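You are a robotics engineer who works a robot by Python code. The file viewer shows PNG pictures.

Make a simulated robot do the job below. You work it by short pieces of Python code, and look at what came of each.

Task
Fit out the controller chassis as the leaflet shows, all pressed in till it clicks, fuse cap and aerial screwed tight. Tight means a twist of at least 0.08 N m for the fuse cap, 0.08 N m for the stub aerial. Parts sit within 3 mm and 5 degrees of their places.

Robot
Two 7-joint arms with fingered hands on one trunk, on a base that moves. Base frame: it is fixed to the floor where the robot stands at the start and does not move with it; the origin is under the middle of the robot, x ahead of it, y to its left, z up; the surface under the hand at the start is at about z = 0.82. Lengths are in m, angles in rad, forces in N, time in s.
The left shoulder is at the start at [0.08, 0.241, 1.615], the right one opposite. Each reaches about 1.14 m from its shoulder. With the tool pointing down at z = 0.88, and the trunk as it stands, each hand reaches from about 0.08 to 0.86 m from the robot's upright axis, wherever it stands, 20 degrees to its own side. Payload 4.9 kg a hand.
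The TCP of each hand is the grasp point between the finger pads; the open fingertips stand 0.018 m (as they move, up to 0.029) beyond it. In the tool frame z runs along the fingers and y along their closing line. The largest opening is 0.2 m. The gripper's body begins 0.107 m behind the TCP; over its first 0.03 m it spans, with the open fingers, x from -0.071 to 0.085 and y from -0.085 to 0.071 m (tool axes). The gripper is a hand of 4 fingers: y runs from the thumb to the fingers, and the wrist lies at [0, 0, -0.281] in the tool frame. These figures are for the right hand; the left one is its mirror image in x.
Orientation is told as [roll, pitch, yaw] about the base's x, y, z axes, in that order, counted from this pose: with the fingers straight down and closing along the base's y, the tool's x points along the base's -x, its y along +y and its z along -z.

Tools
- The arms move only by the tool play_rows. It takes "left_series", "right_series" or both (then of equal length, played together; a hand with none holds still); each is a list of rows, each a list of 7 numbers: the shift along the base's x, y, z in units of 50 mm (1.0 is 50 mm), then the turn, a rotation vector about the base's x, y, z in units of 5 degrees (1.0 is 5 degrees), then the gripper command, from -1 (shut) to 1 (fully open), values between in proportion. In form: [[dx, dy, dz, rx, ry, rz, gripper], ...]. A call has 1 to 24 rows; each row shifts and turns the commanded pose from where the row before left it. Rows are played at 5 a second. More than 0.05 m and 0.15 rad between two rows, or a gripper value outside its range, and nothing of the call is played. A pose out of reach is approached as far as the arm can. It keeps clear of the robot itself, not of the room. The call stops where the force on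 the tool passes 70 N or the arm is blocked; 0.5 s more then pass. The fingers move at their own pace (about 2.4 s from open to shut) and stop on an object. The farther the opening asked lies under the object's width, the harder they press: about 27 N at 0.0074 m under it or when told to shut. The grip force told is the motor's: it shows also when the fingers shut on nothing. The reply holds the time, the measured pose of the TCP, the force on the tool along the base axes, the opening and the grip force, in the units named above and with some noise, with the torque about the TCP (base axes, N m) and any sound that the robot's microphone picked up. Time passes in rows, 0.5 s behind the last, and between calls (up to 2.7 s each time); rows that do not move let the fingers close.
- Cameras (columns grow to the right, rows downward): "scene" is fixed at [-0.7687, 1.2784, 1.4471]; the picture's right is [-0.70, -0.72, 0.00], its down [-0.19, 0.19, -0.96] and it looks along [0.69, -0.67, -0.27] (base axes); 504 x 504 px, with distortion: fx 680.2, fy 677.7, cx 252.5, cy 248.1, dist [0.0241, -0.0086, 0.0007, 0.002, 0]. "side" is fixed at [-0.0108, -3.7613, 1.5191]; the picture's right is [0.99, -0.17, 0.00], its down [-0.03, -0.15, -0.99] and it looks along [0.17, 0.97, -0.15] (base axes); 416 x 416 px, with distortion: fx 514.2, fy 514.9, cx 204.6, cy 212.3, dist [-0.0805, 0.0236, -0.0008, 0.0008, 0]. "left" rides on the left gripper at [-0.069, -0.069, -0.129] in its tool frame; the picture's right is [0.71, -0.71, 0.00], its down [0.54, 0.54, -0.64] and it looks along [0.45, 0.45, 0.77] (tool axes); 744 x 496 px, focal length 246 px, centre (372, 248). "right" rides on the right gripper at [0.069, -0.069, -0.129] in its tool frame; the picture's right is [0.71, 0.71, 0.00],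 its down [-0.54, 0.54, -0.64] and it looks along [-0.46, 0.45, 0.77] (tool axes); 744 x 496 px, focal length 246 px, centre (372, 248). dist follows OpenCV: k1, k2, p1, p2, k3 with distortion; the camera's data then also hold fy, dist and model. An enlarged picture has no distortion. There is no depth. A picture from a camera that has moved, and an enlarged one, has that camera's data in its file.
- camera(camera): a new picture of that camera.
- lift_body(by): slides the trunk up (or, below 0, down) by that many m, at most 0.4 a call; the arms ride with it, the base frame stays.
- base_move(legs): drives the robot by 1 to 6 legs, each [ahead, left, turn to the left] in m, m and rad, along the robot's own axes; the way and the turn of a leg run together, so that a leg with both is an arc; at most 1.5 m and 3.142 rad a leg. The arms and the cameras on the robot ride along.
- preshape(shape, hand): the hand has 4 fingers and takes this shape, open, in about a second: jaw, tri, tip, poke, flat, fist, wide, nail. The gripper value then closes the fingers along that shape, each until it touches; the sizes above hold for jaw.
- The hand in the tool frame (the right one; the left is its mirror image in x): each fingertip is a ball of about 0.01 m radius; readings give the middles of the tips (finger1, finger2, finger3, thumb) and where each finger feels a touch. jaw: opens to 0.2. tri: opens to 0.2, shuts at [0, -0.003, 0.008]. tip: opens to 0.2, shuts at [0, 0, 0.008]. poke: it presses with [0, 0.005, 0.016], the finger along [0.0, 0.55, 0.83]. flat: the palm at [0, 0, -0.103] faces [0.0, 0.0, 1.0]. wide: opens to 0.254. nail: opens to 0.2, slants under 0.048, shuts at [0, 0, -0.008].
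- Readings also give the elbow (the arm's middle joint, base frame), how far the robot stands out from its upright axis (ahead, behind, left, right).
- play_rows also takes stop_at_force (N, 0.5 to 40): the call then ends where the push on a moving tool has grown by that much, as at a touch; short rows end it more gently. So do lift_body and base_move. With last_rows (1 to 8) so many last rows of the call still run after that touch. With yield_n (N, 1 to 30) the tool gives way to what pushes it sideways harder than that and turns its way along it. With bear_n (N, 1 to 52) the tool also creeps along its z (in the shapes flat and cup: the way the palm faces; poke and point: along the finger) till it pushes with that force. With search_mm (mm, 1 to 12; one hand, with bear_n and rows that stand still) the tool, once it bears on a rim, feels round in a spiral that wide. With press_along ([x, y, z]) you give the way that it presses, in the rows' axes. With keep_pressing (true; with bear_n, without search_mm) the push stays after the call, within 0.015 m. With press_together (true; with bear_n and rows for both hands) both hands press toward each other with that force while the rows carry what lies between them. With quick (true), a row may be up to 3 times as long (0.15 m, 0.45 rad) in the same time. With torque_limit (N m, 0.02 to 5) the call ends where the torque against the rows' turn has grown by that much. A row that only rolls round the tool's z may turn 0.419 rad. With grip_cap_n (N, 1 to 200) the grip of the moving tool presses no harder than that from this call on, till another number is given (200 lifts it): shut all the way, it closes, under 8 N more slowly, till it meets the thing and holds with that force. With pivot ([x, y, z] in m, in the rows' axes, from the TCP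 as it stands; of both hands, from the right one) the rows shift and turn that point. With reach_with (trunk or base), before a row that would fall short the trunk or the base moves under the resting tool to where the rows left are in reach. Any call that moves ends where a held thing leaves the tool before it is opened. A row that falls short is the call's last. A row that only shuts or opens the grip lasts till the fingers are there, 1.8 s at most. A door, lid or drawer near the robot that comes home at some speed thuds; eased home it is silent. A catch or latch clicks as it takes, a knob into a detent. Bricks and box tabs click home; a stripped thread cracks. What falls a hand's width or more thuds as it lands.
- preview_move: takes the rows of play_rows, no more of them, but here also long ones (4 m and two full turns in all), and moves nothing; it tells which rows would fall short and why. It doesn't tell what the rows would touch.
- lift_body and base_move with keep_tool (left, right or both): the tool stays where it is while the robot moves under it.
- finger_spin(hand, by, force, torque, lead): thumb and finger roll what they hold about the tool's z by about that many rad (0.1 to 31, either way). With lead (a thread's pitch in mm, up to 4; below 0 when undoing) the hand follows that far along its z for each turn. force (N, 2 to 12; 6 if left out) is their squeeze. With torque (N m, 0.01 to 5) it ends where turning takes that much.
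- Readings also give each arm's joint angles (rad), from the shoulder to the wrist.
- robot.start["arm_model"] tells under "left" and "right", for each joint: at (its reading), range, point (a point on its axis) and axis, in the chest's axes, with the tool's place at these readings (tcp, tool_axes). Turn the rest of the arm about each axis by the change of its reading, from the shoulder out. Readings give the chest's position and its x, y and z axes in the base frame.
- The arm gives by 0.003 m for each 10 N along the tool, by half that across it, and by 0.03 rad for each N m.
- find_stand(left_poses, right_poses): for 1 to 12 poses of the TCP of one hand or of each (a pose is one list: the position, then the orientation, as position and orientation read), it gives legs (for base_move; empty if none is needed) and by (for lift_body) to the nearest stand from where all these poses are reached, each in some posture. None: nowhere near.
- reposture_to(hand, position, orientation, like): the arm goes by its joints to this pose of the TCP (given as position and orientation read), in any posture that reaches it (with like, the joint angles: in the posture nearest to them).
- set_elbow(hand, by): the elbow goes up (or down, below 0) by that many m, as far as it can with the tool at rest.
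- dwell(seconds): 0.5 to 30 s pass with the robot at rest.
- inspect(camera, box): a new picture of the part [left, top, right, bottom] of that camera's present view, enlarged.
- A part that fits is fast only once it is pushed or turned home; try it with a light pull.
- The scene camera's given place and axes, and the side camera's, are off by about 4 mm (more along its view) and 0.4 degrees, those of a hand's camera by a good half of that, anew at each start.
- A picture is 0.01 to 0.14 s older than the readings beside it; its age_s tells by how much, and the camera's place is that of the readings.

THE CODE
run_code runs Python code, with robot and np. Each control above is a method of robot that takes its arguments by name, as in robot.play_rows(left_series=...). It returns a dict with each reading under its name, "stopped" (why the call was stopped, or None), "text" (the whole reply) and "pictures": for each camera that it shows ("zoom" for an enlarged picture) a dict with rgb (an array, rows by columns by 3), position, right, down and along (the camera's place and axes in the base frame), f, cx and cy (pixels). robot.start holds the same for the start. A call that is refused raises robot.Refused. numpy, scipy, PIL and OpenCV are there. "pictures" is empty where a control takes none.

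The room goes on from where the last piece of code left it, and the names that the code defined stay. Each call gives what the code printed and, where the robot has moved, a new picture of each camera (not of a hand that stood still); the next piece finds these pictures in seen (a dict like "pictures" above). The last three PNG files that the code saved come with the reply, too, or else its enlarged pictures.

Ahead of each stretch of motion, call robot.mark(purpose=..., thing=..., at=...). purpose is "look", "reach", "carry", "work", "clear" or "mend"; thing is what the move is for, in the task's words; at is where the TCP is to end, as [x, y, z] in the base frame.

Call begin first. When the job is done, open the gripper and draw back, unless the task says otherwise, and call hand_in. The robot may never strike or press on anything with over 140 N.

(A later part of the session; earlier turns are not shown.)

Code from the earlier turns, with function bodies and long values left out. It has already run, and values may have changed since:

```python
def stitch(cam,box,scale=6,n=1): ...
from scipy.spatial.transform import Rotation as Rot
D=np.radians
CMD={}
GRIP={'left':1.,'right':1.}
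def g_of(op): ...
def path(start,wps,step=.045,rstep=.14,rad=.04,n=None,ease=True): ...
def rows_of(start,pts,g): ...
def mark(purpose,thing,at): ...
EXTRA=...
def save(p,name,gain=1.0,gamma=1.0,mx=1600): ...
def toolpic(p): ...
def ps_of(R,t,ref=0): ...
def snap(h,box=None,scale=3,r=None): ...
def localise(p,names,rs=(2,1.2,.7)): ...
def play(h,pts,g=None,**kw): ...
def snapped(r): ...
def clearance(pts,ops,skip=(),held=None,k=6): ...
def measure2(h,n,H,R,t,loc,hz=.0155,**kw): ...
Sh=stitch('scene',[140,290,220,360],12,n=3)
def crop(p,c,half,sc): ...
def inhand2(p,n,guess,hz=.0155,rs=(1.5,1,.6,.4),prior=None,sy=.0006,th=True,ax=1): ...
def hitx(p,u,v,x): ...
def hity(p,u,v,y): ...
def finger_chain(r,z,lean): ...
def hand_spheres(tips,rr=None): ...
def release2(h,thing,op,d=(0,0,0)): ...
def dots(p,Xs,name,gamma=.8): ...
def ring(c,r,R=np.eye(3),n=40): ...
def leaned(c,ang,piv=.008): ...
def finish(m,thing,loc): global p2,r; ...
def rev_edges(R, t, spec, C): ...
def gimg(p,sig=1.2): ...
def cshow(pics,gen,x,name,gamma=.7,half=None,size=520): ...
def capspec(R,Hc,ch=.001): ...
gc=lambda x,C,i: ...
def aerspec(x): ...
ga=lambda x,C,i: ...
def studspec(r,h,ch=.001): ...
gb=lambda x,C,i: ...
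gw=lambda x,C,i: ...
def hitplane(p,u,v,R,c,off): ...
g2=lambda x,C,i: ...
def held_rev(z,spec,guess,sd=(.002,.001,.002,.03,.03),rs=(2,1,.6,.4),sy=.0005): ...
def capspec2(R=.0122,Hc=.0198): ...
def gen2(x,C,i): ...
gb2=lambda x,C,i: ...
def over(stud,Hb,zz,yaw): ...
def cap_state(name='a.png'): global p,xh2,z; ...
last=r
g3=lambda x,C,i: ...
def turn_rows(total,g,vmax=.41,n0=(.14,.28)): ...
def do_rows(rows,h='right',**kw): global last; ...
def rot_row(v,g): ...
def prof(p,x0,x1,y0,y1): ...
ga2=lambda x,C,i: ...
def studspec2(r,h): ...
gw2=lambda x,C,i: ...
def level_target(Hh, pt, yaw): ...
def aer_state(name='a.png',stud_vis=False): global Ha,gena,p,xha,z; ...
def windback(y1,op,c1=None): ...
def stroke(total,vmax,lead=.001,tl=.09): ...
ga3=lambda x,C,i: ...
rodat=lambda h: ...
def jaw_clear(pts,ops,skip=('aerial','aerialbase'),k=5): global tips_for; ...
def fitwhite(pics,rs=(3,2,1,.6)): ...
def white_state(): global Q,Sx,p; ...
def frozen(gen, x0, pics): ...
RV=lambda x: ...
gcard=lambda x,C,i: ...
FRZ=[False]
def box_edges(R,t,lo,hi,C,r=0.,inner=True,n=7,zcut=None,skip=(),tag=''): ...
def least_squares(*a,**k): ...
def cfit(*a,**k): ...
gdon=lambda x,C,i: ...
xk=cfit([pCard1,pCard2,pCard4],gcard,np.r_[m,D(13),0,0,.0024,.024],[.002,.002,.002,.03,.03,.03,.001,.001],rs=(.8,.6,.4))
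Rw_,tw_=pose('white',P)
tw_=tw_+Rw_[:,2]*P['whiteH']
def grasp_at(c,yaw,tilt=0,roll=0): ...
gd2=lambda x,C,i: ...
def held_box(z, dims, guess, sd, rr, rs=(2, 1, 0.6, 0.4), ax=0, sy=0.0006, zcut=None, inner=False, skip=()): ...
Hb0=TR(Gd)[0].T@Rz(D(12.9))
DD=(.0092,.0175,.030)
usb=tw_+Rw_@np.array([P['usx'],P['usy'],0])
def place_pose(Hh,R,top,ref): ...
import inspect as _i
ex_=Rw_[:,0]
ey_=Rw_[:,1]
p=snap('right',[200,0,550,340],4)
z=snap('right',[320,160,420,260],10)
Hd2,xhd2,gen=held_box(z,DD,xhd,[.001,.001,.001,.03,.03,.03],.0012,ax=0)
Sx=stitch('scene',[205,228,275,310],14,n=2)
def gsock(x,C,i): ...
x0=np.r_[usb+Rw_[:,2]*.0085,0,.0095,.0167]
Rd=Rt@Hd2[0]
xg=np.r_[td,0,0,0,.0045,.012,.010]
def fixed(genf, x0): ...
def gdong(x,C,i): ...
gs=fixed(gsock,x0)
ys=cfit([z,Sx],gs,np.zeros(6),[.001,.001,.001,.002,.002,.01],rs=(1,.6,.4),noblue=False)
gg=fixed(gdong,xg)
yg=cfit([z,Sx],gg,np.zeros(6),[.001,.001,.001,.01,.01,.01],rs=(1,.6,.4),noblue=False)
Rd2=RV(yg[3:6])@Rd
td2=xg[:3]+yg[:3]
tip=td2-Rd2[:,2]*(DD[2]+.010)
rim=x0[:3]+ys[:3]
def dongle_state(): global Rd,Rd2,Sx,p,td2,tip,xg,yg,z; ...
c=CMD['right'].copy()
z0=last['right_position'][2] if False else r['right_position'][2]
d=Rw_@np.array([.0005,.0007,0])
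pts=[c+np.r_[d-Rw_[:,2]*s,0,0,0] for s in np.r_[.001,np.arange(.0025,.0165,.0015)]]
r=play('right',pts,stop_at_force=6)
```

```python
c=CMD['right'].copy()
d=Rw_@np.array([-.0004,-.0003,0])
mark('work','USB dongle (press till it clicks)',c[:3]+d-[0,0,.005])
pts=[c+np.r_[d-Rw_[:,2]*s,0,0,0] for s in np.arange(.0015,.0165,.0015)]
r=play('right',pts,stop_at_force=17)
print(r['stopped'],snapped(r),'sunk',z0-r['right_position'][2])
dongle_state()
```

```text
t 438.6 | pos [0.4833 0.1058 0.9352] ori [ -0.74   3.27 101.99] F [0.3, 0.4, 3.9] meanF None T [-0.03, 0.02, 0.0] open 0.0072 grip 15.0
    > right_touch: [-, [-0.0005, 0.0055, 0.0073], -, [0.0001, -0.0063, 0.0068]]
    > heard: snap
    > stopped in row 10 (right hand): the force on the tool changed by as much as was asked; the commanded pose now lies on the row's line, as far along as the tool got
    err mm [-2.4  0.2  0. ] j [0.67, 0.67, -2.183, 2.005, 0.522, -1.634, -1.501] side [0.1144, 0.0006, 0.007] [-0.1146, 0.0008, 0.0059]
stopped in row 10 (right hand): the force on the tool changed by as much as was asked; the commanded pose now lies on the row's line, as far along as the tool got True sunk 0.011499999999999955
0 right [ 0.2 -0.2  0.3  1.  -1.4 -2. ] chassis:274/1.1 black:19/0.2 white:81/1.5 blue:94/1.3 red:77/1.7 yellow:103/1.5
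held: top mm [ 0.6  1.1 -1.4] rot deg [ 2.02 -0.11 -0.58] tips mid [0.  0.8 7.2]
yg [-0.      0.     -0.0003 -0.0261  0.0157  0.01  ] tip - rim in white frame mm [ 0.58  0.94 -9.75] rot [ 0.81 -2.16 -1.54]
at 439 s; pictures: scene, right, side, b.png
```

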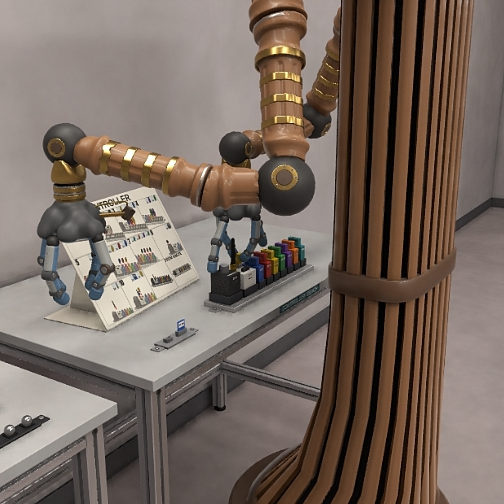

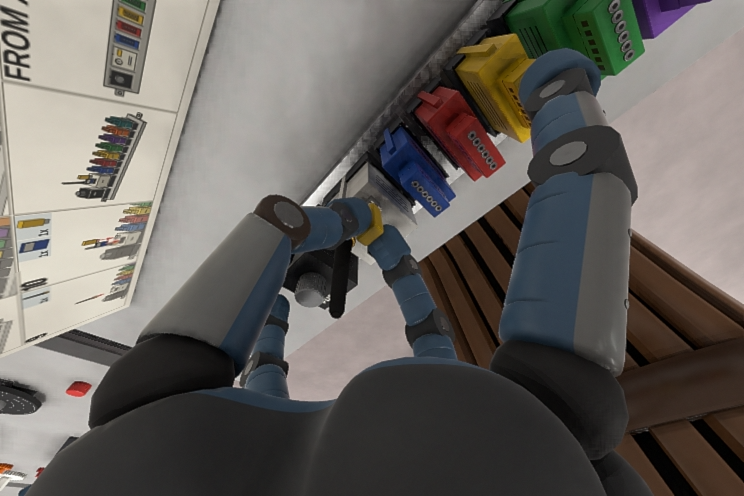

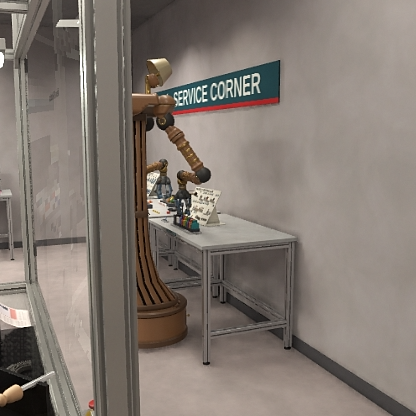

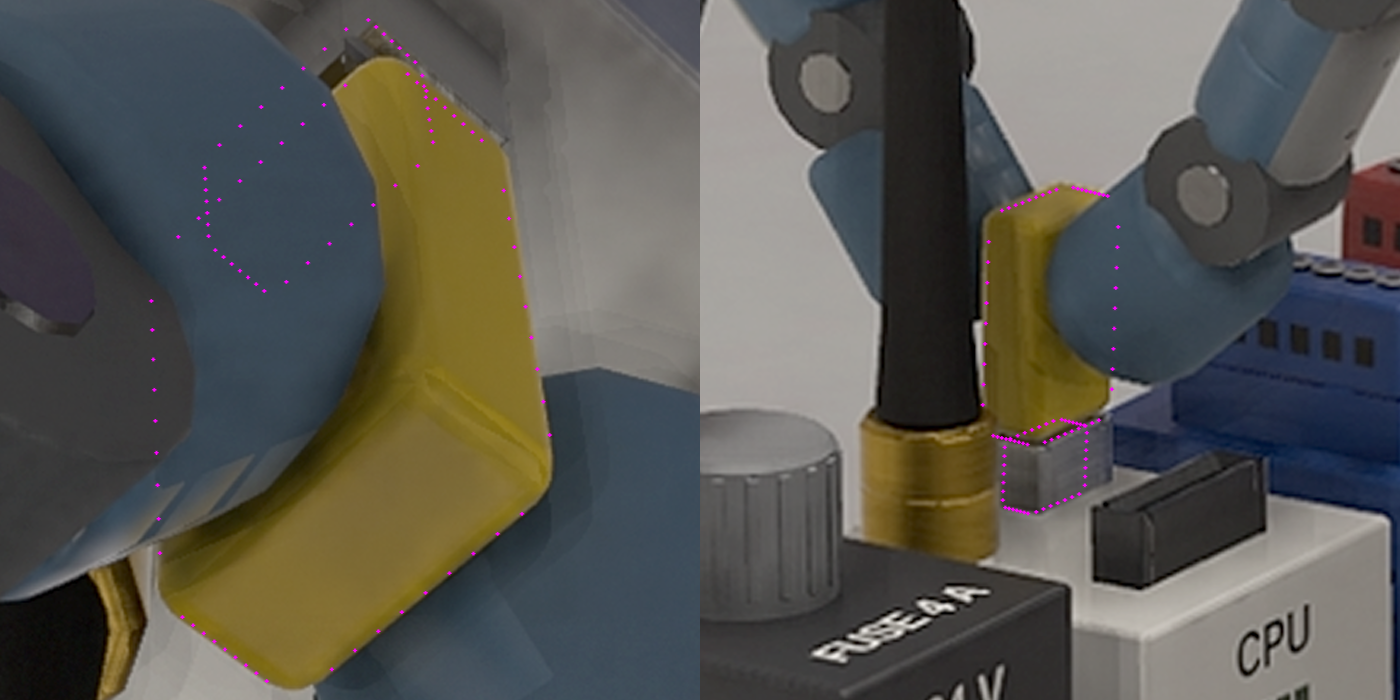

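```python
last=r
F=r['right_contact_force'][2];c=CMD['right'].copy();dz=(F+4.5)/2100.
d=Rw_@np.array([.0008,0,0])
mark('work','USB dongle (light pull)',np.array(r['right_position'])+[0,0,.002])
r=play('right',[c+np.r_[d[:2]*min(s,1),dz*s,0,0,0] for s in(.6,1,1,1)])
dongle_state()
```

```text
t 439.4 | pos [0.4846 0.1069 0.9362] ori [ -0.74   3.27 101.99] F [-0.6, -0.2, -6.2] meanF [-0.62, -0.15, -5.94] T [0.02, 0.0, 0.01] open 0.0071 grip 15.4
    > right_touch: [-, [0.0002, 0.0062, 0.0077], -, [-0.0005, -0.0043, 0.0069]]
    err mm [-1.9  1.1 -3. ] j [0.67, 0.672, -2.182, 2.007, 0.525, -1.635, -1.499] side [0.1144, 0.0006, 0.007] [-0.1146, 0.0008, 0.0059]
0 right [ 0.2 -0.5  0.1  0.8 -0.6 -1.7] chassis:277/1.0 black:18/0.4 white:82/1.5 blue:94/1.2 red:74/2.1 yellow:101/1.7
held: top mm [ 0.7  0.8 -0.5] rot deg [ 0.61 -0.72 -0.5 ] tips mid [0.3 0.8 7.4]
yg [-0.0001  0.     -0.0003 -0.0307  0.0136  0.0105] tip - rim in white frame mm [ 0.02  0.93 -9.36] rot [ 1.26 -0.75 -1.99]
at 439 s; pictures: scene, side, b.png
```

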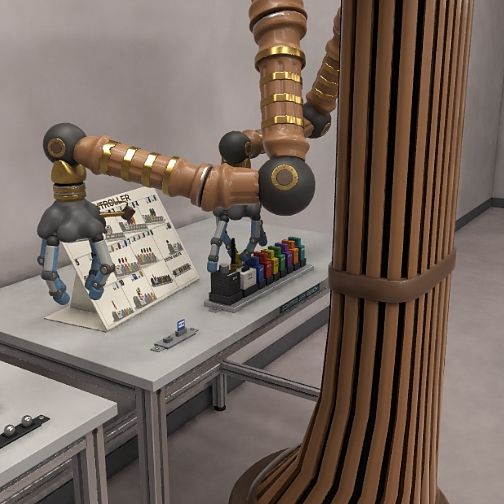

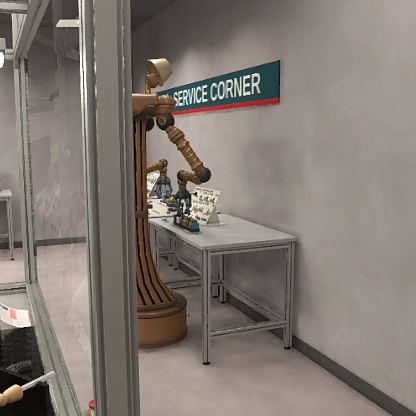

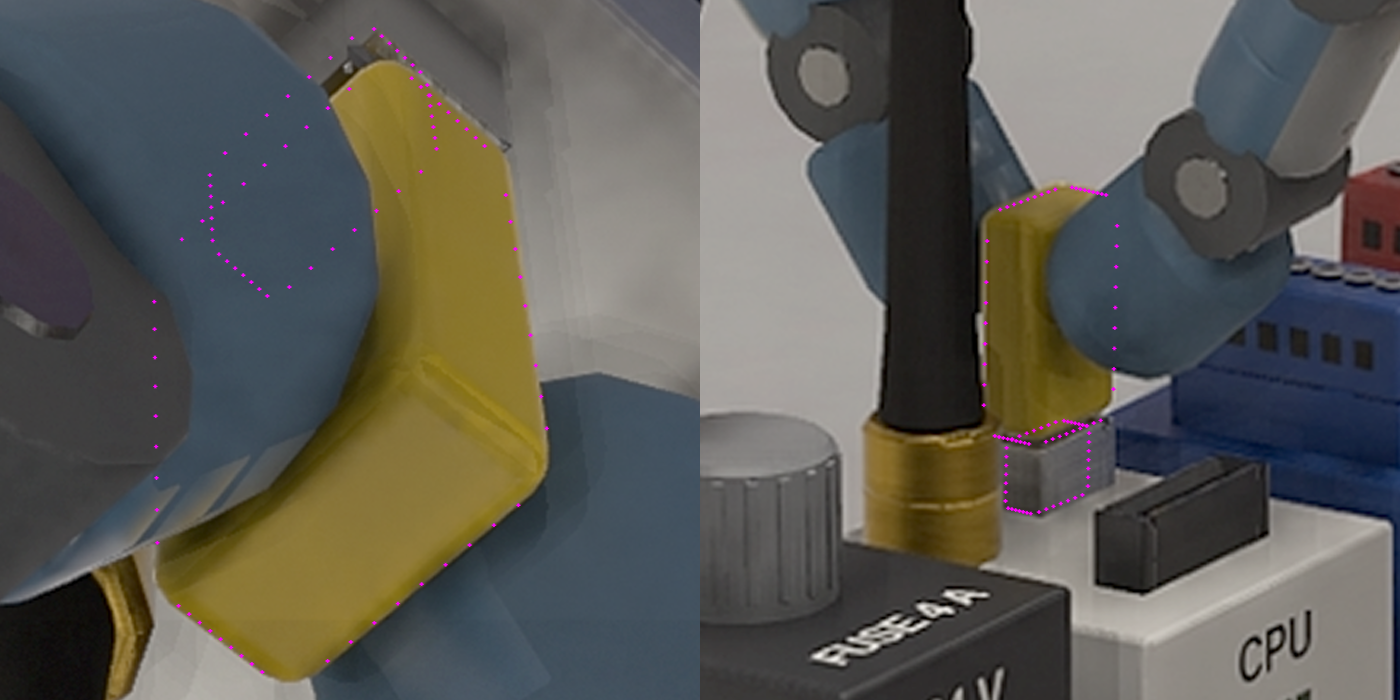

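```python
last=r
EXTRA.pop('dongle',None);EXTRA['dongle2']=(Rw_,usb+Rw_[:,2]*.0235,np.array([.0046,.00875,.0155]))
c0=CMD['right'].copy();c0[2]-=.0027
Gk=grasp_at(xk[:3]-[0,0,.006],D(12));print(Gk)
hv=Gk.copy();hv[2]+=.03
u1=c0.copy();u1[2]=1.012
mid=(u1+hv)/2;mid[:3]=[.41,.25,1.005]
h2=hv.copy();h2[2]+=.05
pts=path(c0,[u1,mid,h2,hv],rad=[.02,.06,.04],step=.042)
print(np.array(pts).round(3))
clearance(pts,.022,skip=('dongle2',),k=8)
clearance(pts[1:],.022,k=8)
pv=robot.preview_move(right_series=rows_of(CMD['right'],pts,g_of(.03)));print(pv['text'])
```

```text
[0.3731 0.3905 0.8637 0.     0.     0.2094]
[[ 0.486  0.106  0.959 -0.017  0.055  1.786]
 [ 0.486  0.107  1.    -0.017  0.055  1.781]
 [ 0.474  0.13   1.011 -0.016  0.05   1.653]
 [ 0.46   0.155  1.01  -0.014  0.046  1.516]
 [ 0.447  0.18   1.008 -0.013  0.041  1.38 ]
 [ 0.434  0.205  1.007 -0.011  0.036  1.244]
 [ 0.422  0.23   1.004 -0.01   0.031  1.108]
 [ 0.412  0.254  0.999 -0.008  0.027  0.971]
 [ 0.403  0.279  0.991 -0.007  0.022  0.835]
 [ 0.396  0.303  0.982 -0.005  0.017  0.699]
 [ 0.39   0.328  0.971 -0.004  0.012  0.562]
 [ 0.383  0.352  0.961 -0.002  0.008  0.426]
 [ 0.377  0.376  0.947 -0.001  0.003  0.29 ]
 [ 0.373  0.391  0.912  0.     0.     0.209]
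 [ 0.373  0.391  0.894  0.     0.     0.209]]
clearance mm: [('aerial', 9, 2.5), ('card', 15, 14.0), ('cap', 15, 0.0), ('black', 27, 0.0), ('pyellow', 29, 0.0), ('aerialbase', 32, 0.0), ('white', 34, 0.0), ('cardslot', 35, 14.0)]
clearance mm: [('aerial', 9, 1.5), ('card', 15, 13.0), ('cardslot', 35, 13.0), ('leafstand', 38, 11.75), ('leaflet', 45, 13.0), ('dongle2', 46, 0.0), ('plate', 48, 13.0), ('tabs', 49, 13.0)]
every row is in reach
right fingertips at the last pose, as now bent (base frame): [[0.258, 0.367, 0.886], [0.368, 0.402, 0.885], [0.483, 0.414, 0.887], [0.373, 0.38, 0.886]]
at 439 s; pictures: scene, side
```

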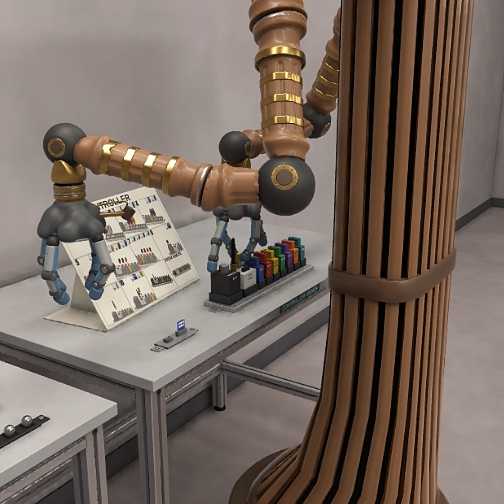

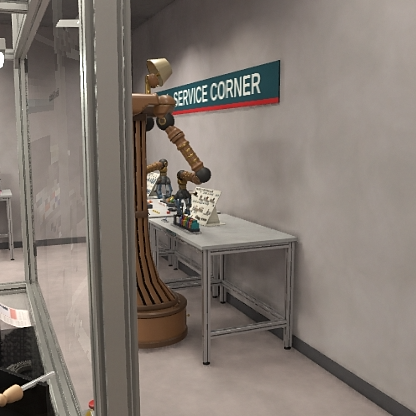

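```python
u1=c0.copy();u1[2]=1.024
mid=(u1*.55+hv*.45);mid[:3]=[.395,.225,1.012]
pts=path(c0,[u1,mid,h2,hv],rad=[.02,.06,.04],step=.042)
clearance(pts,.022,skip=('dongle2',),k=4)
pv=robot.preview_move(right_series=rows_of(CMD['right'],pts,g_of(.03)));print(pv['text'][:200])
if 'every row is in reach' in pv['text']:
    r=release2('right','USB dongle',.020,d=(0,0,-.0027));last=r
    print(r['right_opening'],r['right_finger_force'],r['right_contact_force'])
    if r['right_finger_force']<1.5:
        r=play('right',pts[:2])if False else None
        mark('reach','SD card',hv[:3])
        rows=rows_of(CMD['right'],pts,g_of(.020))
        for i,row in enumerate(rows): row[6]=g_of(.020 if i<3 else .036)
        r=do_rows(rows);CMD['right']=np.array(pts[-1])
```

```text
clearance mm: [('aerial', 14, 0.75), ('card', 15, 14.0), ('cap', 16, 0.0), ('black', 28, 0.0)]
every row is in reach
right fingertips at the last pose, as now bent (base frame): [[0.258, 0.367, 0.886], [0.368, 0.402, 0.885], [0.483, 0.414, 0.887], [0.373, 0.38, 0.886]]
t 440.3 | pos [0.4849 0.1068 0.9364] ori [ -0.74   3.27 101.99] F [-0.7, 0.3, 0.1] meanF None T [0.01, 0.0, 0.0] open 0.016 grip 0.1
    err mm [-1.6  1.  -0.1] j [0.67, 0.672, -2.182, 2.005, 0.525, -1.634, -1.501] side [0.116, 0.0002, 0.0067] [-0.1159, 0.0, 0.0055]
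0.016 0.1 [-0.7, 0.3, 0.1]
t 443.9 | pos [0.3706 0.3905 0.8923] ori [-0.23  0.17 11.4 ] F [0.5, 0.2, 0.4] meanF None T [-0.02, 0.01, 0.07] open 0.0362 grip 0.1
    j [-0.536, 0.522, -1.189, 1.293, 0.485, -1.511, 0.089] tips [[0.1459, -0.0007, -0.0125], [0.0, 0.0287, 0.0078], [-0.1461, -0.0006, -0.0129], [0.0002, -0.0277, 0.0081]]
at 444 s; pictures: scene, right, side
```

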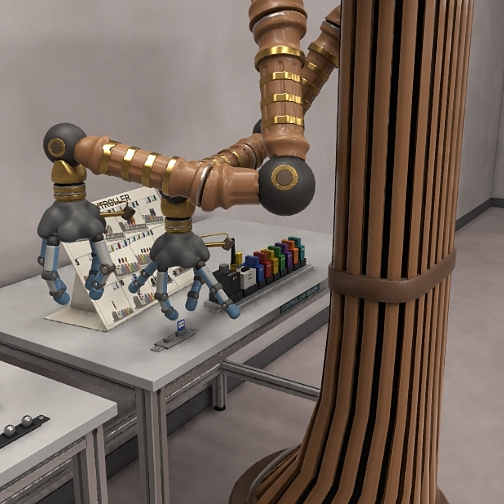

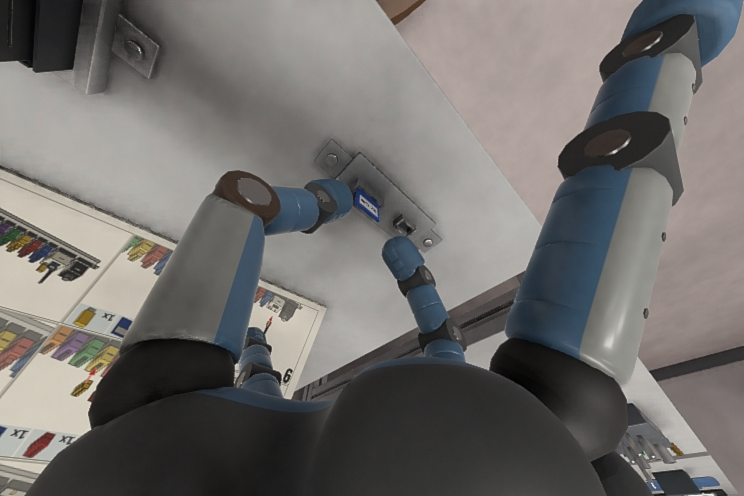

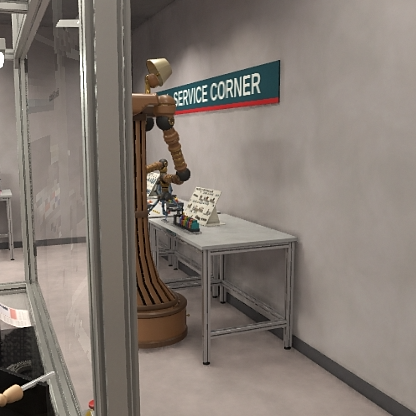

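```python
print(xk);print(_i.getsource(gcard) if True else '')
zc=snap('right',[325,160,425,260],10)
print(zc.keys(), zc.get('d'))
Rt,tt=toolpic(zc);print(ps_of(Rt,tt,D(12)))
Sc=stitch('scene',[150,290,215,355],14,n=2);Sc['cam']='scene';Sc['R0']=Sh['R0']
cshow([zc,Sc],gcard,xk,'a.png',size=700,half=260)
Sx=stitch('scene',[205,228,275,310],14,n=2);Sx['cam']='scene';Sx['R0']=Sh['R0']
save(np.clip(255*(Sx['rgb']/255.)**.7,0,255).astype(np.uint8),'b.png')
```

```text
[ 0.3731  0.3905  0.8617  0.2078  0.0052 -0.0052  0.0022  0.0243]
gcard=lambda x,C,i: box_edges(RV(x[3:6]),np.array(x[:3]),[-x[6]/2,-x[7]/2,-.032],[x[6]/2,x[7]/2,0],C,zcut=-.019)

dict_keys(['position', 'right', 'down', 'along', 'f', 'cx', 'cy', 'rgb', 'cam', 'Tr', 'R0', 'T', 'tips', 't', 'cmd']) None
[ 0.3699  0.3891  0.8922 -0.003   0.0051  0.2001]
at 444 s; pictures: a.png, b.png
```

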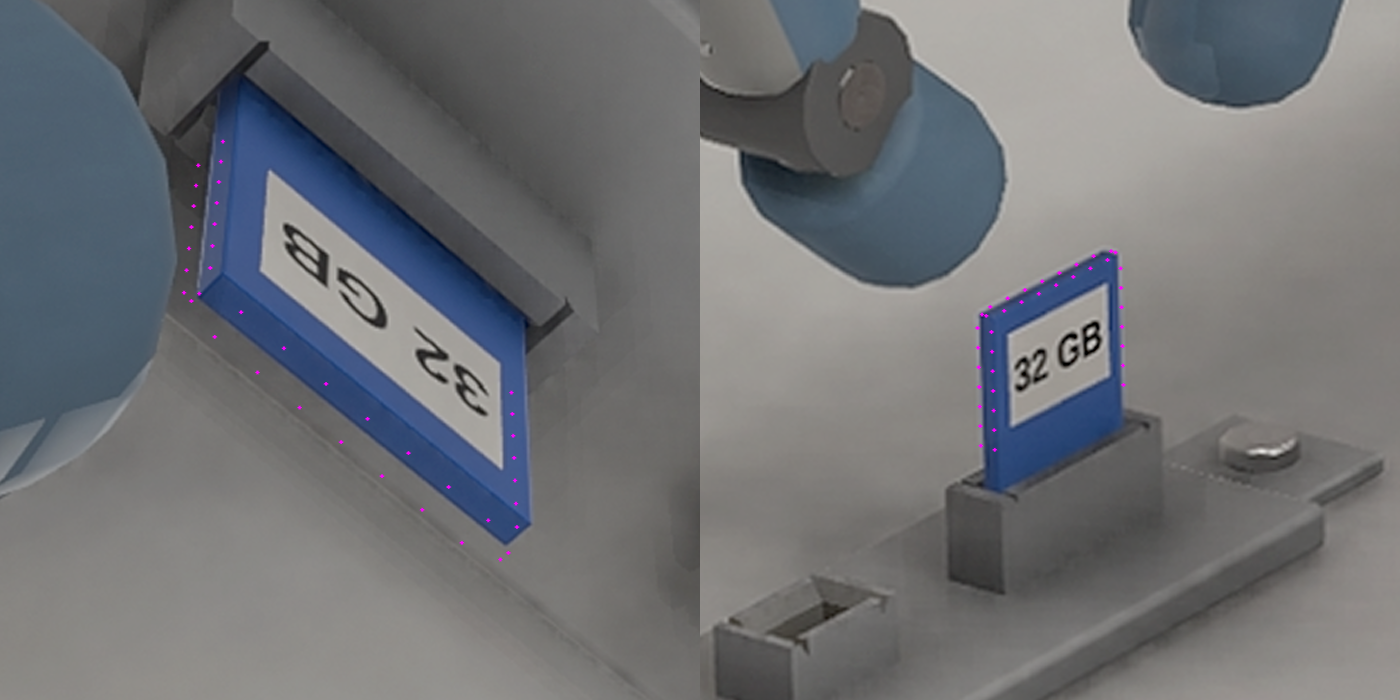

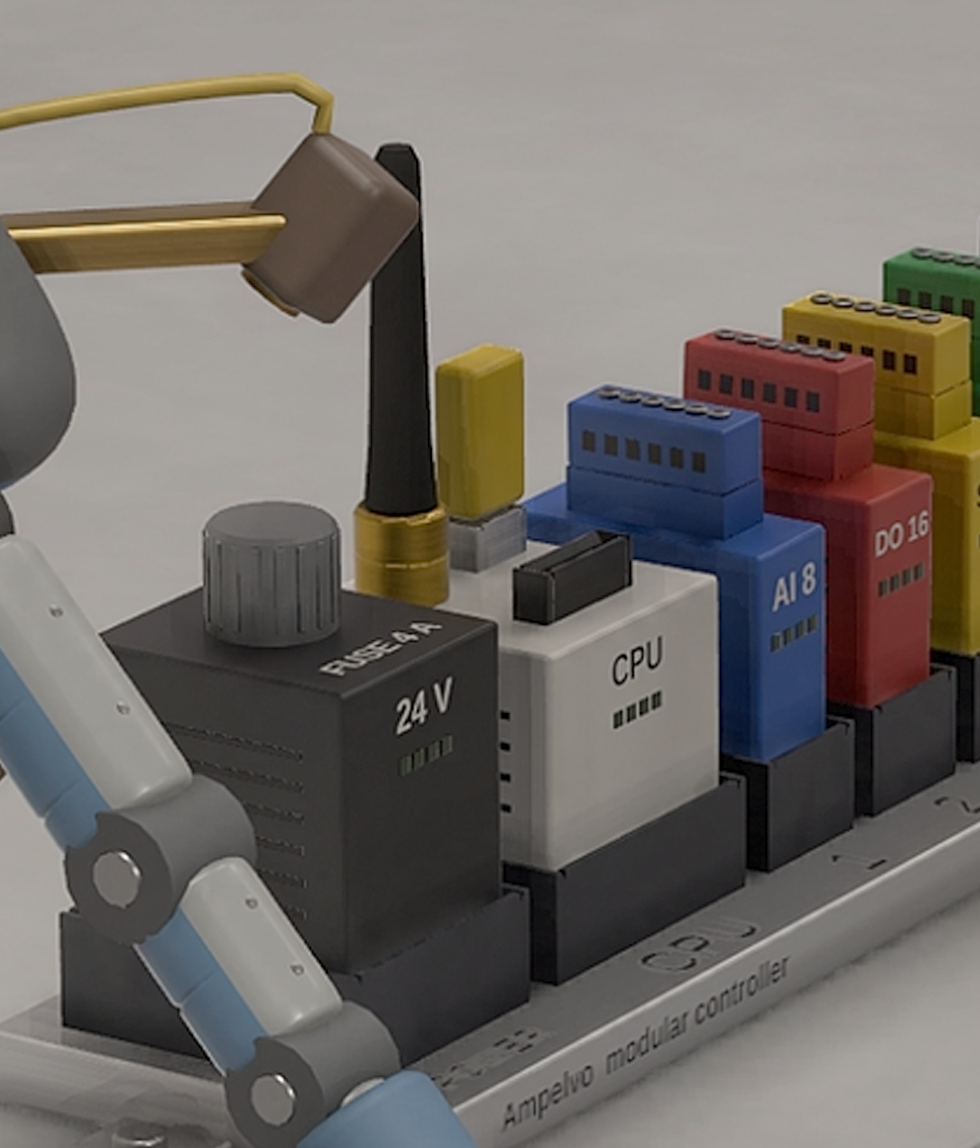

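```python
def card_rel(zc,guess):
    x=cfit([zc],gcard,guess,[.002,.002,.0003,.02,.02,.02,.00005,.0001],rs=(2,1.2,.6,.4),noblue=False)
    Rt,tt=toolpic(zc);print('card',x.round(4),'top in tool mm',(Rt.T@(x[:3]-tt)*1000).round(1));return x
x1=card_rel(zc,xk+np.r_[-.001,0,0,0,0,0,0,0])
print(RV(x1[3:6]),RV(xk[3:6]))
cshow([zc,Sc],gcard,x1,'a.png',size=700,half=260)
x2=cfit([zc,Sc],gcard,x1,[.002,.002,.002,.02,.02,.02,.00005,.0001],rs=(1.2,.6,.4),noblue=False);print(x2,(Rt.T@(x2[:3]-tt)*1000).round(1))
```

```text
card [ 0.3718  0.3902  0.8616  0.1933 -0.0204 -0.0927  0.0021  0.0242] top in tool mm [-2.2  0.8 30.6]
[[ 0.9773 -0.1903 -0.0926]
 [ 0.193   0.981   0.0204]
 [ 0.0869 -0.0378  0.9955]] [[ 0.9785 -0.2063 -0.0052]
 [ 0.2063  0.9785 -0.0052]
 [ 0.0062  0.004   1.    ]]
[ 0.3718  0.3903  0.862   0.2199  0.0038 -0.1164  0.0021  0.0238] [-2.3  0.9 30.3]
at 444 s; pictures: a.png
```

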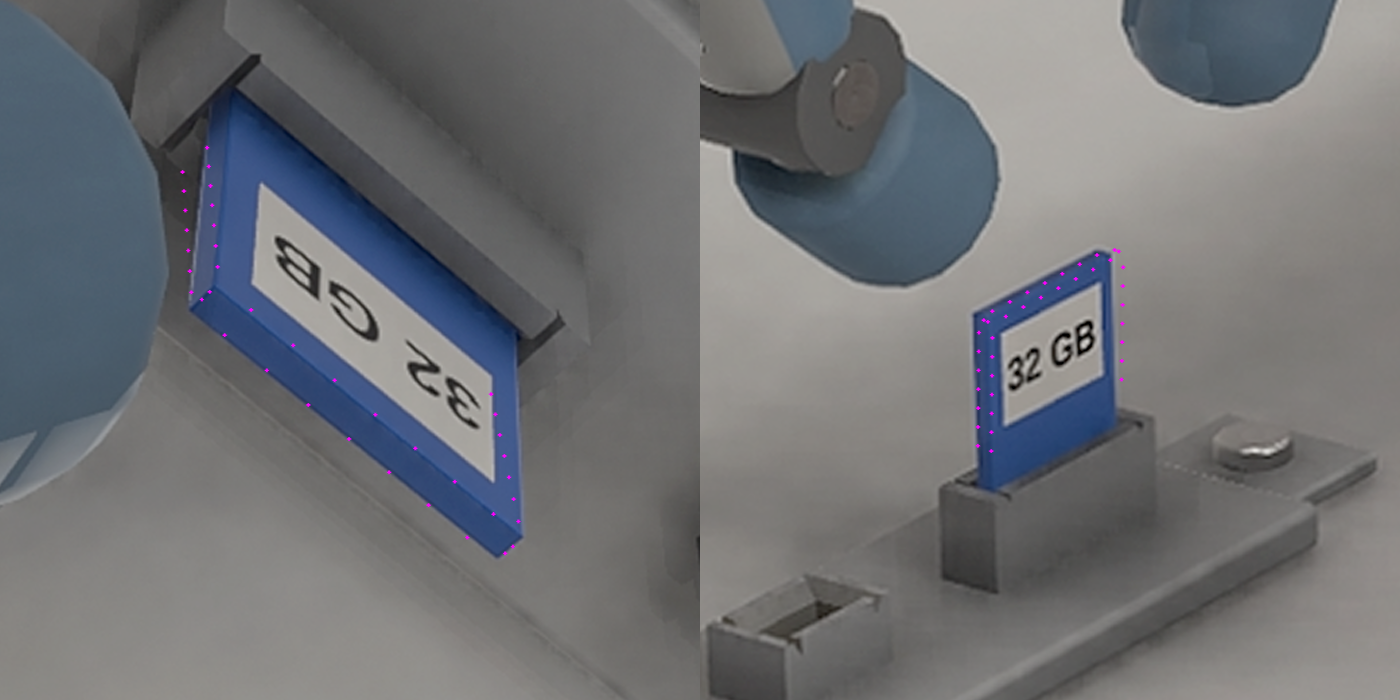

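```python
def card_rel(zc,guess,rs=(1,.6,.4)):
    x=cfit([zc],gcard,guess,[.002,.002,.0001,.001,.0005,.0005,.00002,.00005],rs=rs,noblue=False)
    Rt,tt=toolpic(zc);print('card',x.round(4),'top in tool mm',(Rt.T@(x[:3]-tt)*1000).round(1));return x
x1=card_rel(zc,xk+np.r_[-.0013,0.0003,0,0,0,0,0,0],rs=(.6,.4,.3))
cshow([zc,Sc],gcard,x1,'a.png',size=700,half=260)
```

```text
card [ 0.3718  0.39    0.8617  0.208   0.0051 -0.0052  0.0022  0.0242] top in tool mm [-2.2  0.6 30.5]
at 444 s; pictures: a.png
```

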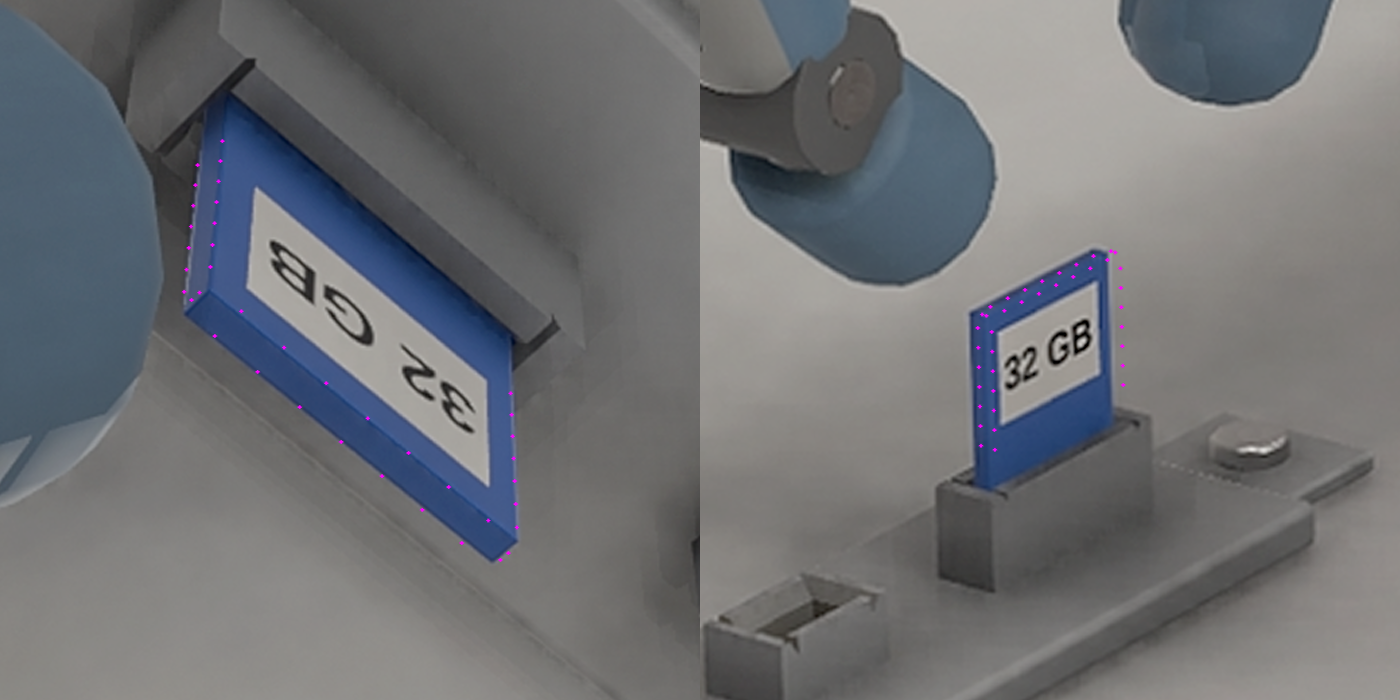

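```python
c=CMD['right'].copy();Rt,tt=toolpic(zc)
d=Rt@(Rt.T@(x1[:3]-tt)-np.array([0,0,.002]));print(d)
d[:2]*=.8
G=c+np.r_[d,0,0,.006]
mark('reach','SD card',G[:3])
r=play('right',[c+(G-c)*np.array([.8,.8,.4,1,1,1]),c+(G-c)*np.array([1,1,.82,1,1,1]),G],g=g_of(.034))
zc=snap('right',[325,175,425,275],10);x1=card_rel(zc,x1,rs=(1,.6,.4,.3))
Sc=stitch('scene',[150,290,215,355],14,n=2);Sc['cam']='scene';Sc['R0']=Sh['R0']
cshow([zc,Sc],gcard,x1,'a.png',size=700,half=360)
```

```text
[ 0.002   0.0009 -0.0285]
t 445.1 | pos [0.3716 0.3898 0.8644] ori [-0.29  0.17 12.09] F [-0.3, -0.6, -0.8] meanF None T [-0.03, -0.03, -0.02] open 0.0336 grip 0.0
    err mm [-3.1 -1.4 -0.8] j [-0.565, 0.524, -1.182, 1.208, 0.489, -1.442, 0.065] side [0.1421, -0.0005, -0.0101] [-0.1461, -0.0006, -0.0129]
card [ 0.3723  0.3904  0.8617  0.2084  0.0051 -0.0052  0.0022  0.0242] top in tool mm [0.4 0.4 3. ]
at 445 s; pictures: scene, right, side, a.png
```

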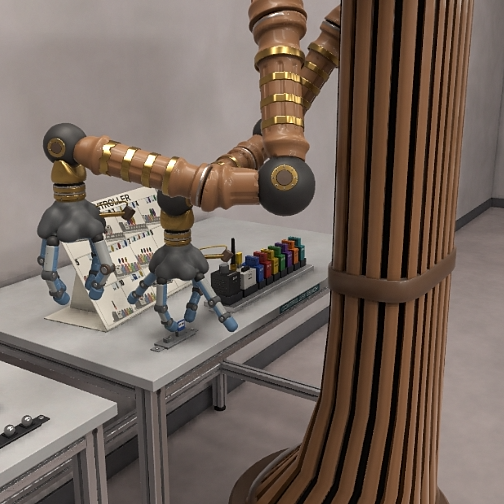

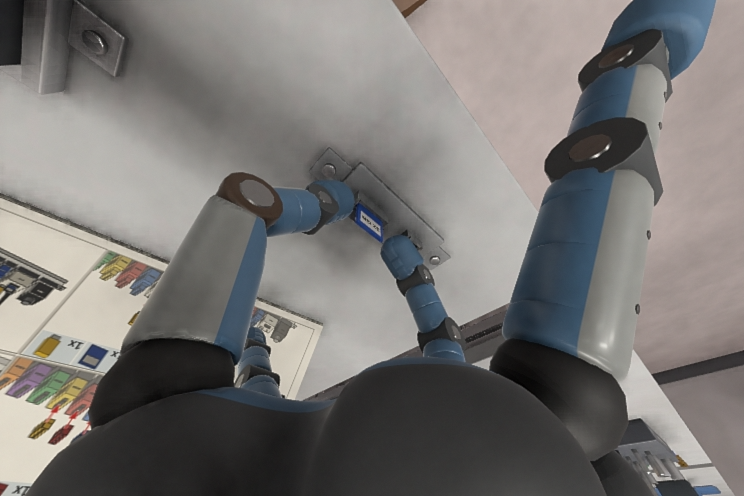

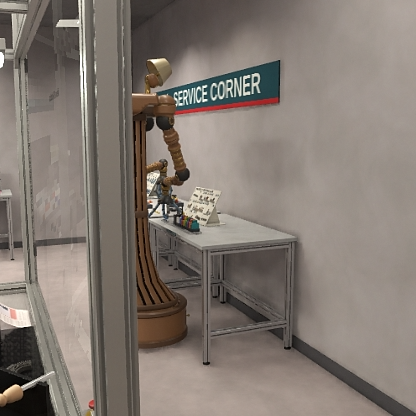

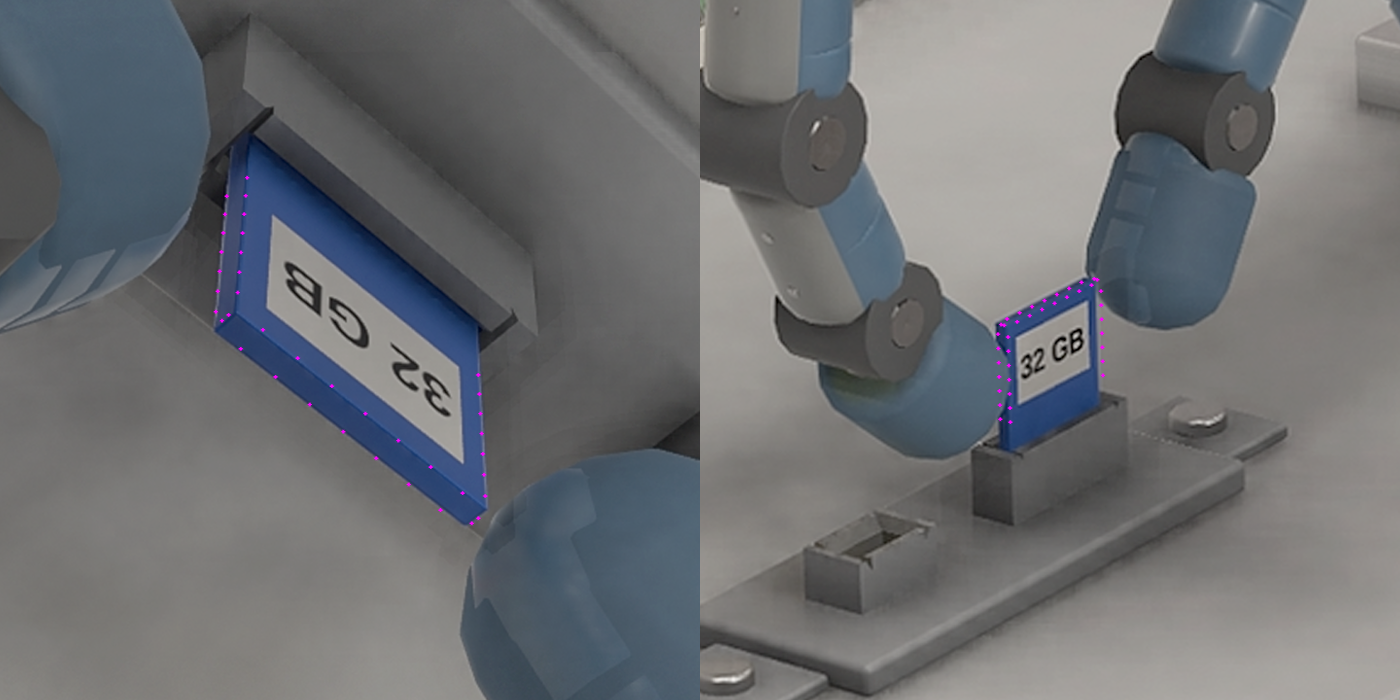

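```python
c=CMD['right'].copy();c[2]-=.0015
mark('reach','SD card',c[:3])
r=play('right',[c,c,c],g=g_of(.012),grip_cap_n=14);last=r
zc=snap('right',[325,175,425,275],10)
Hb0_d=Hb0.copy()
Rt,tt=toolpic(zc);Hb0=Rt.T@RV(x1[3:6]);NB=False;DK=(.0022,.0243,.032)
Hk,xhk,gen=held_box(zc,DK,np.r_[0,0,.0015,0,0,0],[.001,.001,.001,.02,.02,.02],0,rs=(1,.6,.4,.3),ax=1,zcut=-.019,inner=True)
cshow([zc],gen,xhk,'a.png',size=800,half=360)
```

```text
t 446.2 | pos [0.3724 0.3912 0.8635] ori [-0.29  0.17 12.09] F [0.9, -0.1, -0.3] meanF [-0.19, 0.07, -0.06] T [0.03, -0.01, 0.02] open 0.0209 grip 14.3
    > right_touch: [-, [0.0, 0.0115, 0.0084], -, [-0.0001, -0.0119, 0.007]]
    err mm [-2.3 -0.  -0.2] j [-0.569, 0.524, -1.182, 1.203, 0.489, -1.436, 0.063] side [0.137, -0.0005, -0.0061] [-0.1341, 0.0, -0.0038]
held: top mm [-0.9  0.5  1.8] rot deg [-1.31  0.83 -1.22] tips mid [0.2 0.7 7.6]
at 446 s; pictures: scene, right, side, a.png
```

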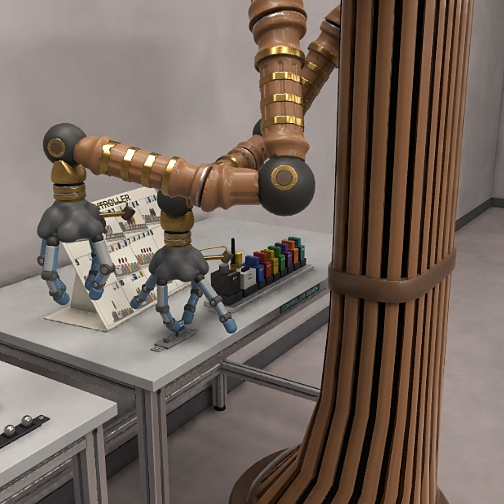

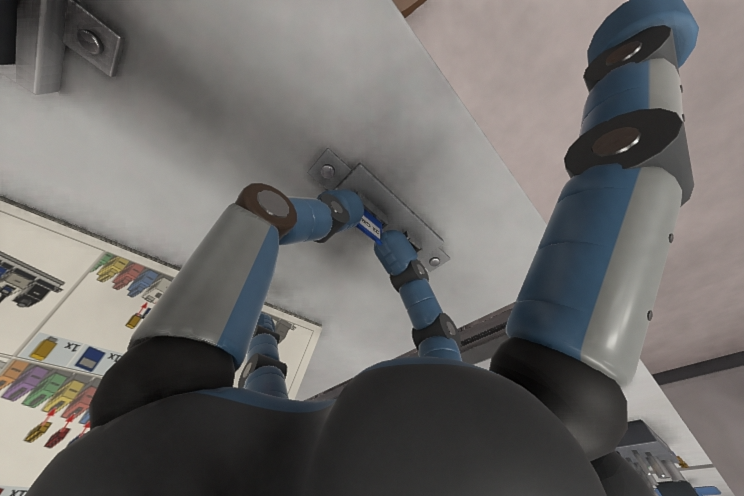

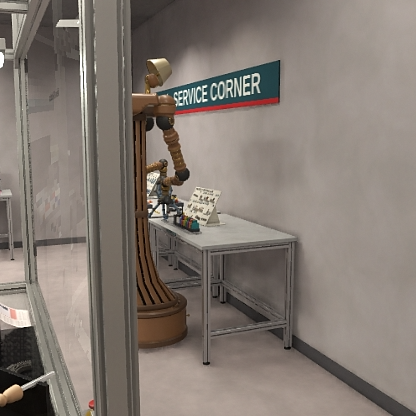

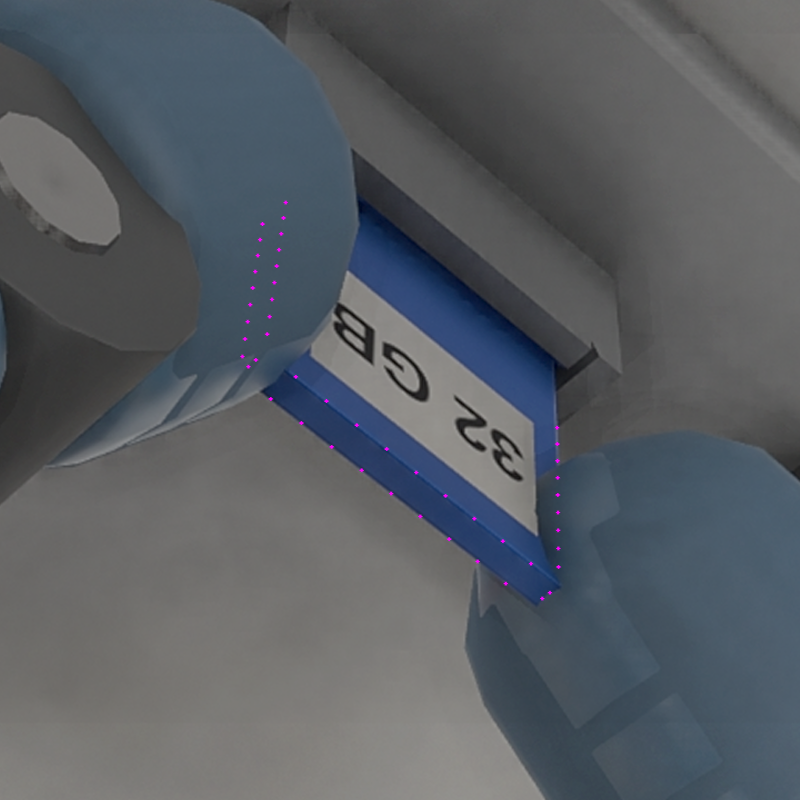

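```python
sd=tw_+Rw_@np.array([-.0151,.0003,0]);print(sd,tw_)
EXTRA.pop('card',None)
heldK=[(Hk[1]+Hk[0]@np.array([0,y,-zz]),.003) for y in(-.01,0,.01) for zz in(.012,.022,.031)]
a0=CMD['right'].copy()
T=place_pose(Hk,Rw_,sd+Rw_[:,2]*.0545,D(12.9));print(T,np.degrees(T[3:]))
a1=a0+[0,0,.012,0,0,0];up=a0+[0,0,.08,0,0,0]
fr=T.copy();fr[:3]+=-ex_*.03+ey_*.09+[0,0,.032]
ov=T.copy();ov[:3]+=-ex_*.006+[0,0,.022]
pts=[a0+[0,0,.004,0,0,0],a1]+list(path(a1,[up,fr,ov,T],rad=[.04,.04,.015],step=.036))
print(np.array(pts).round(3))
clearance(pts[3:],.022,held=heldK,k=8)
pv=robot.preview_move(right_series=rows_of(a0,pts,GRIP['right']));print(pv['text'])
```

```text
[0.4517 0.1115 0.8979] [0.4665 0.1146 0.898 ]
[ 0.4506  0.1108  0.9542 -0.0296 -0.0095  0.2054] [-1.6961 -0.5457 11.7657]
[[ 0.375  0.391  0.868  0.     0.     0.215]
 [ 0.375  0.391  0.876  0.     0.     0.215]
 [ 0.375  0.391  0.894  0.     0.     0.215]
 [ 0.375  0.388  0.928 -0.001 -0.     0.215]
 [ 0.379  0.363  0.949 -0.004 -0.001  0.214]
 [ 0.383  0.33   0.957 -0.009 -0.003  0.212]
 [ 0.387  0.297  0.964 -0.014 -0.005  0.211]
 [ 0.392  0.264  0.971 -0.019 -0.006  0.209]
 [ 0.396  0.231  0.978 -0.024 -0.008  0.207]
 [ 0.403  0.198  0.983 -0.028 -0.009  0.206]
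 [ 0.415  0.166  0.983 -0.029 -0.009  0.205]
 [ 0.431  0.136  0.979 -0.03  -0.01   0.205]
 [ 0.447  0.11   0.969 -0.03  -0.01   0.205]
 [ 0.451  0.111  0.954 -0.03  -0.01   0.205]]
clearance mm: [('white', 11, 10.0), ('aerial', 14, 10.0), ('dongle2', 18, 10.0), ('aerialbase', 19, 10.0), ('cap', 27, 10.0), ('pblue', 28, 10.0), ('black', 33, 10.0), ('leafstand', 37, 0.0)]
every row is in reach
right fingertips at the last pose, as now bent (base frame): [[0.314, 0.084, 0.958], [0.445, 0.129, 0.945], [0.581, 0.137, 0.959], [0.452, 0.093, 0.947]]
at 446 s; pictures: scene, side
```

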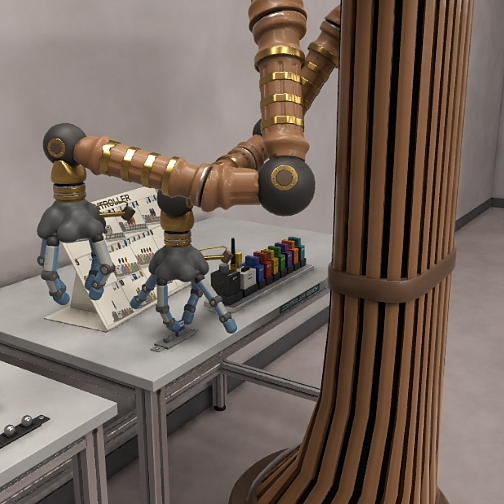

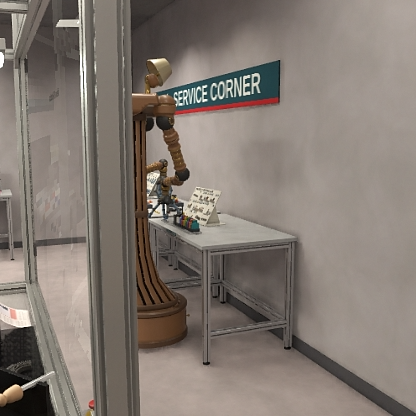

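```python
Hk=(Hb0,xhk[:3])
T=place_pose(Hk,Rw_,sd+Rw_[:,2]*.0545,D(12.9));T[:3]+=[.0015,0,0];print(T,np.degrees(T[3:]))
fr=T.copy();fr[:3]+=-ex_*.03+ey_*.09+[0,0,.032]
ov=T.copy();ov[:3]+=-ex_*.006+[0,0,.022]
pts=[a0+[0,0,.004,0,0,0],a1]+list(path(a1,[up,fr,ov,T],rad=[.04,.04,.015],step=.036))
clearance(pts[3:],.022,held=heldK,k=5)
mark('carry','SD card',T[:3])
r=play('right',pts);last=r
p=snap('right',[200,0,550,340],4);localise(p,['chassis','black','white','blue','red','yellow'])
z=snap('right',[320,160,420,260],10);z['d']=p['d'];z['T']=p['T']
Sx=stitch('scene',[205,228,275,310],14,n=2);Sx['cam']='scene';Sx['R0']=Sh['R0']
save(np.clip(255*(Sx['rgb']/255.)**.7,0,255).astype(np.uint8),'b.png');save(np.clip(255*(z['rgb']/255.)**.6,0,255).astype(np.uint8),'a.png')
```

```text
[ 0.4522  0.1108  0.9542 -0.0067  0.0054  0.2263] [-0.3836  0.3081 12.9662]
clearance mm: [('white', 11, 10.0), ('aerial', 13, 10.0), ('dongle2', 16, 10.0), ('aerialbase', 18, 10.0), ('cap', 27, 7.75)]
t 449.6 | pos [0.4505 0.1112 0.9544] ori [-0.4   0.69 12.43] F [0.0, 0.3, 0.4] meanF None T [0.02, 0.01, 0.0] open 0.0208 grip 14.0
    > right_touch: [-, [0.0002, 0.0115, 0.0066], -, [-0.0006, -0.0123, 0.0074]]
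    err mm [-1.7  0.4  0.2] j [-0.009, -0.372, -0.705, 2.077, -0.239, -1.794, -0.944] side [0.1157, 0.0005, 0.0055] [-0.1158, 0.0004, 0.0061]
0 right [-0.9 -0.1 -0.2  0.2 -0.9  0. ] chassis:266/0.5 black:54/1.2 white:80/1.8 blue:56/0.8 red:56/1.3 yellow:57/1.7
at 450 s; pictures: scene, right, side, b.png, a.png
```

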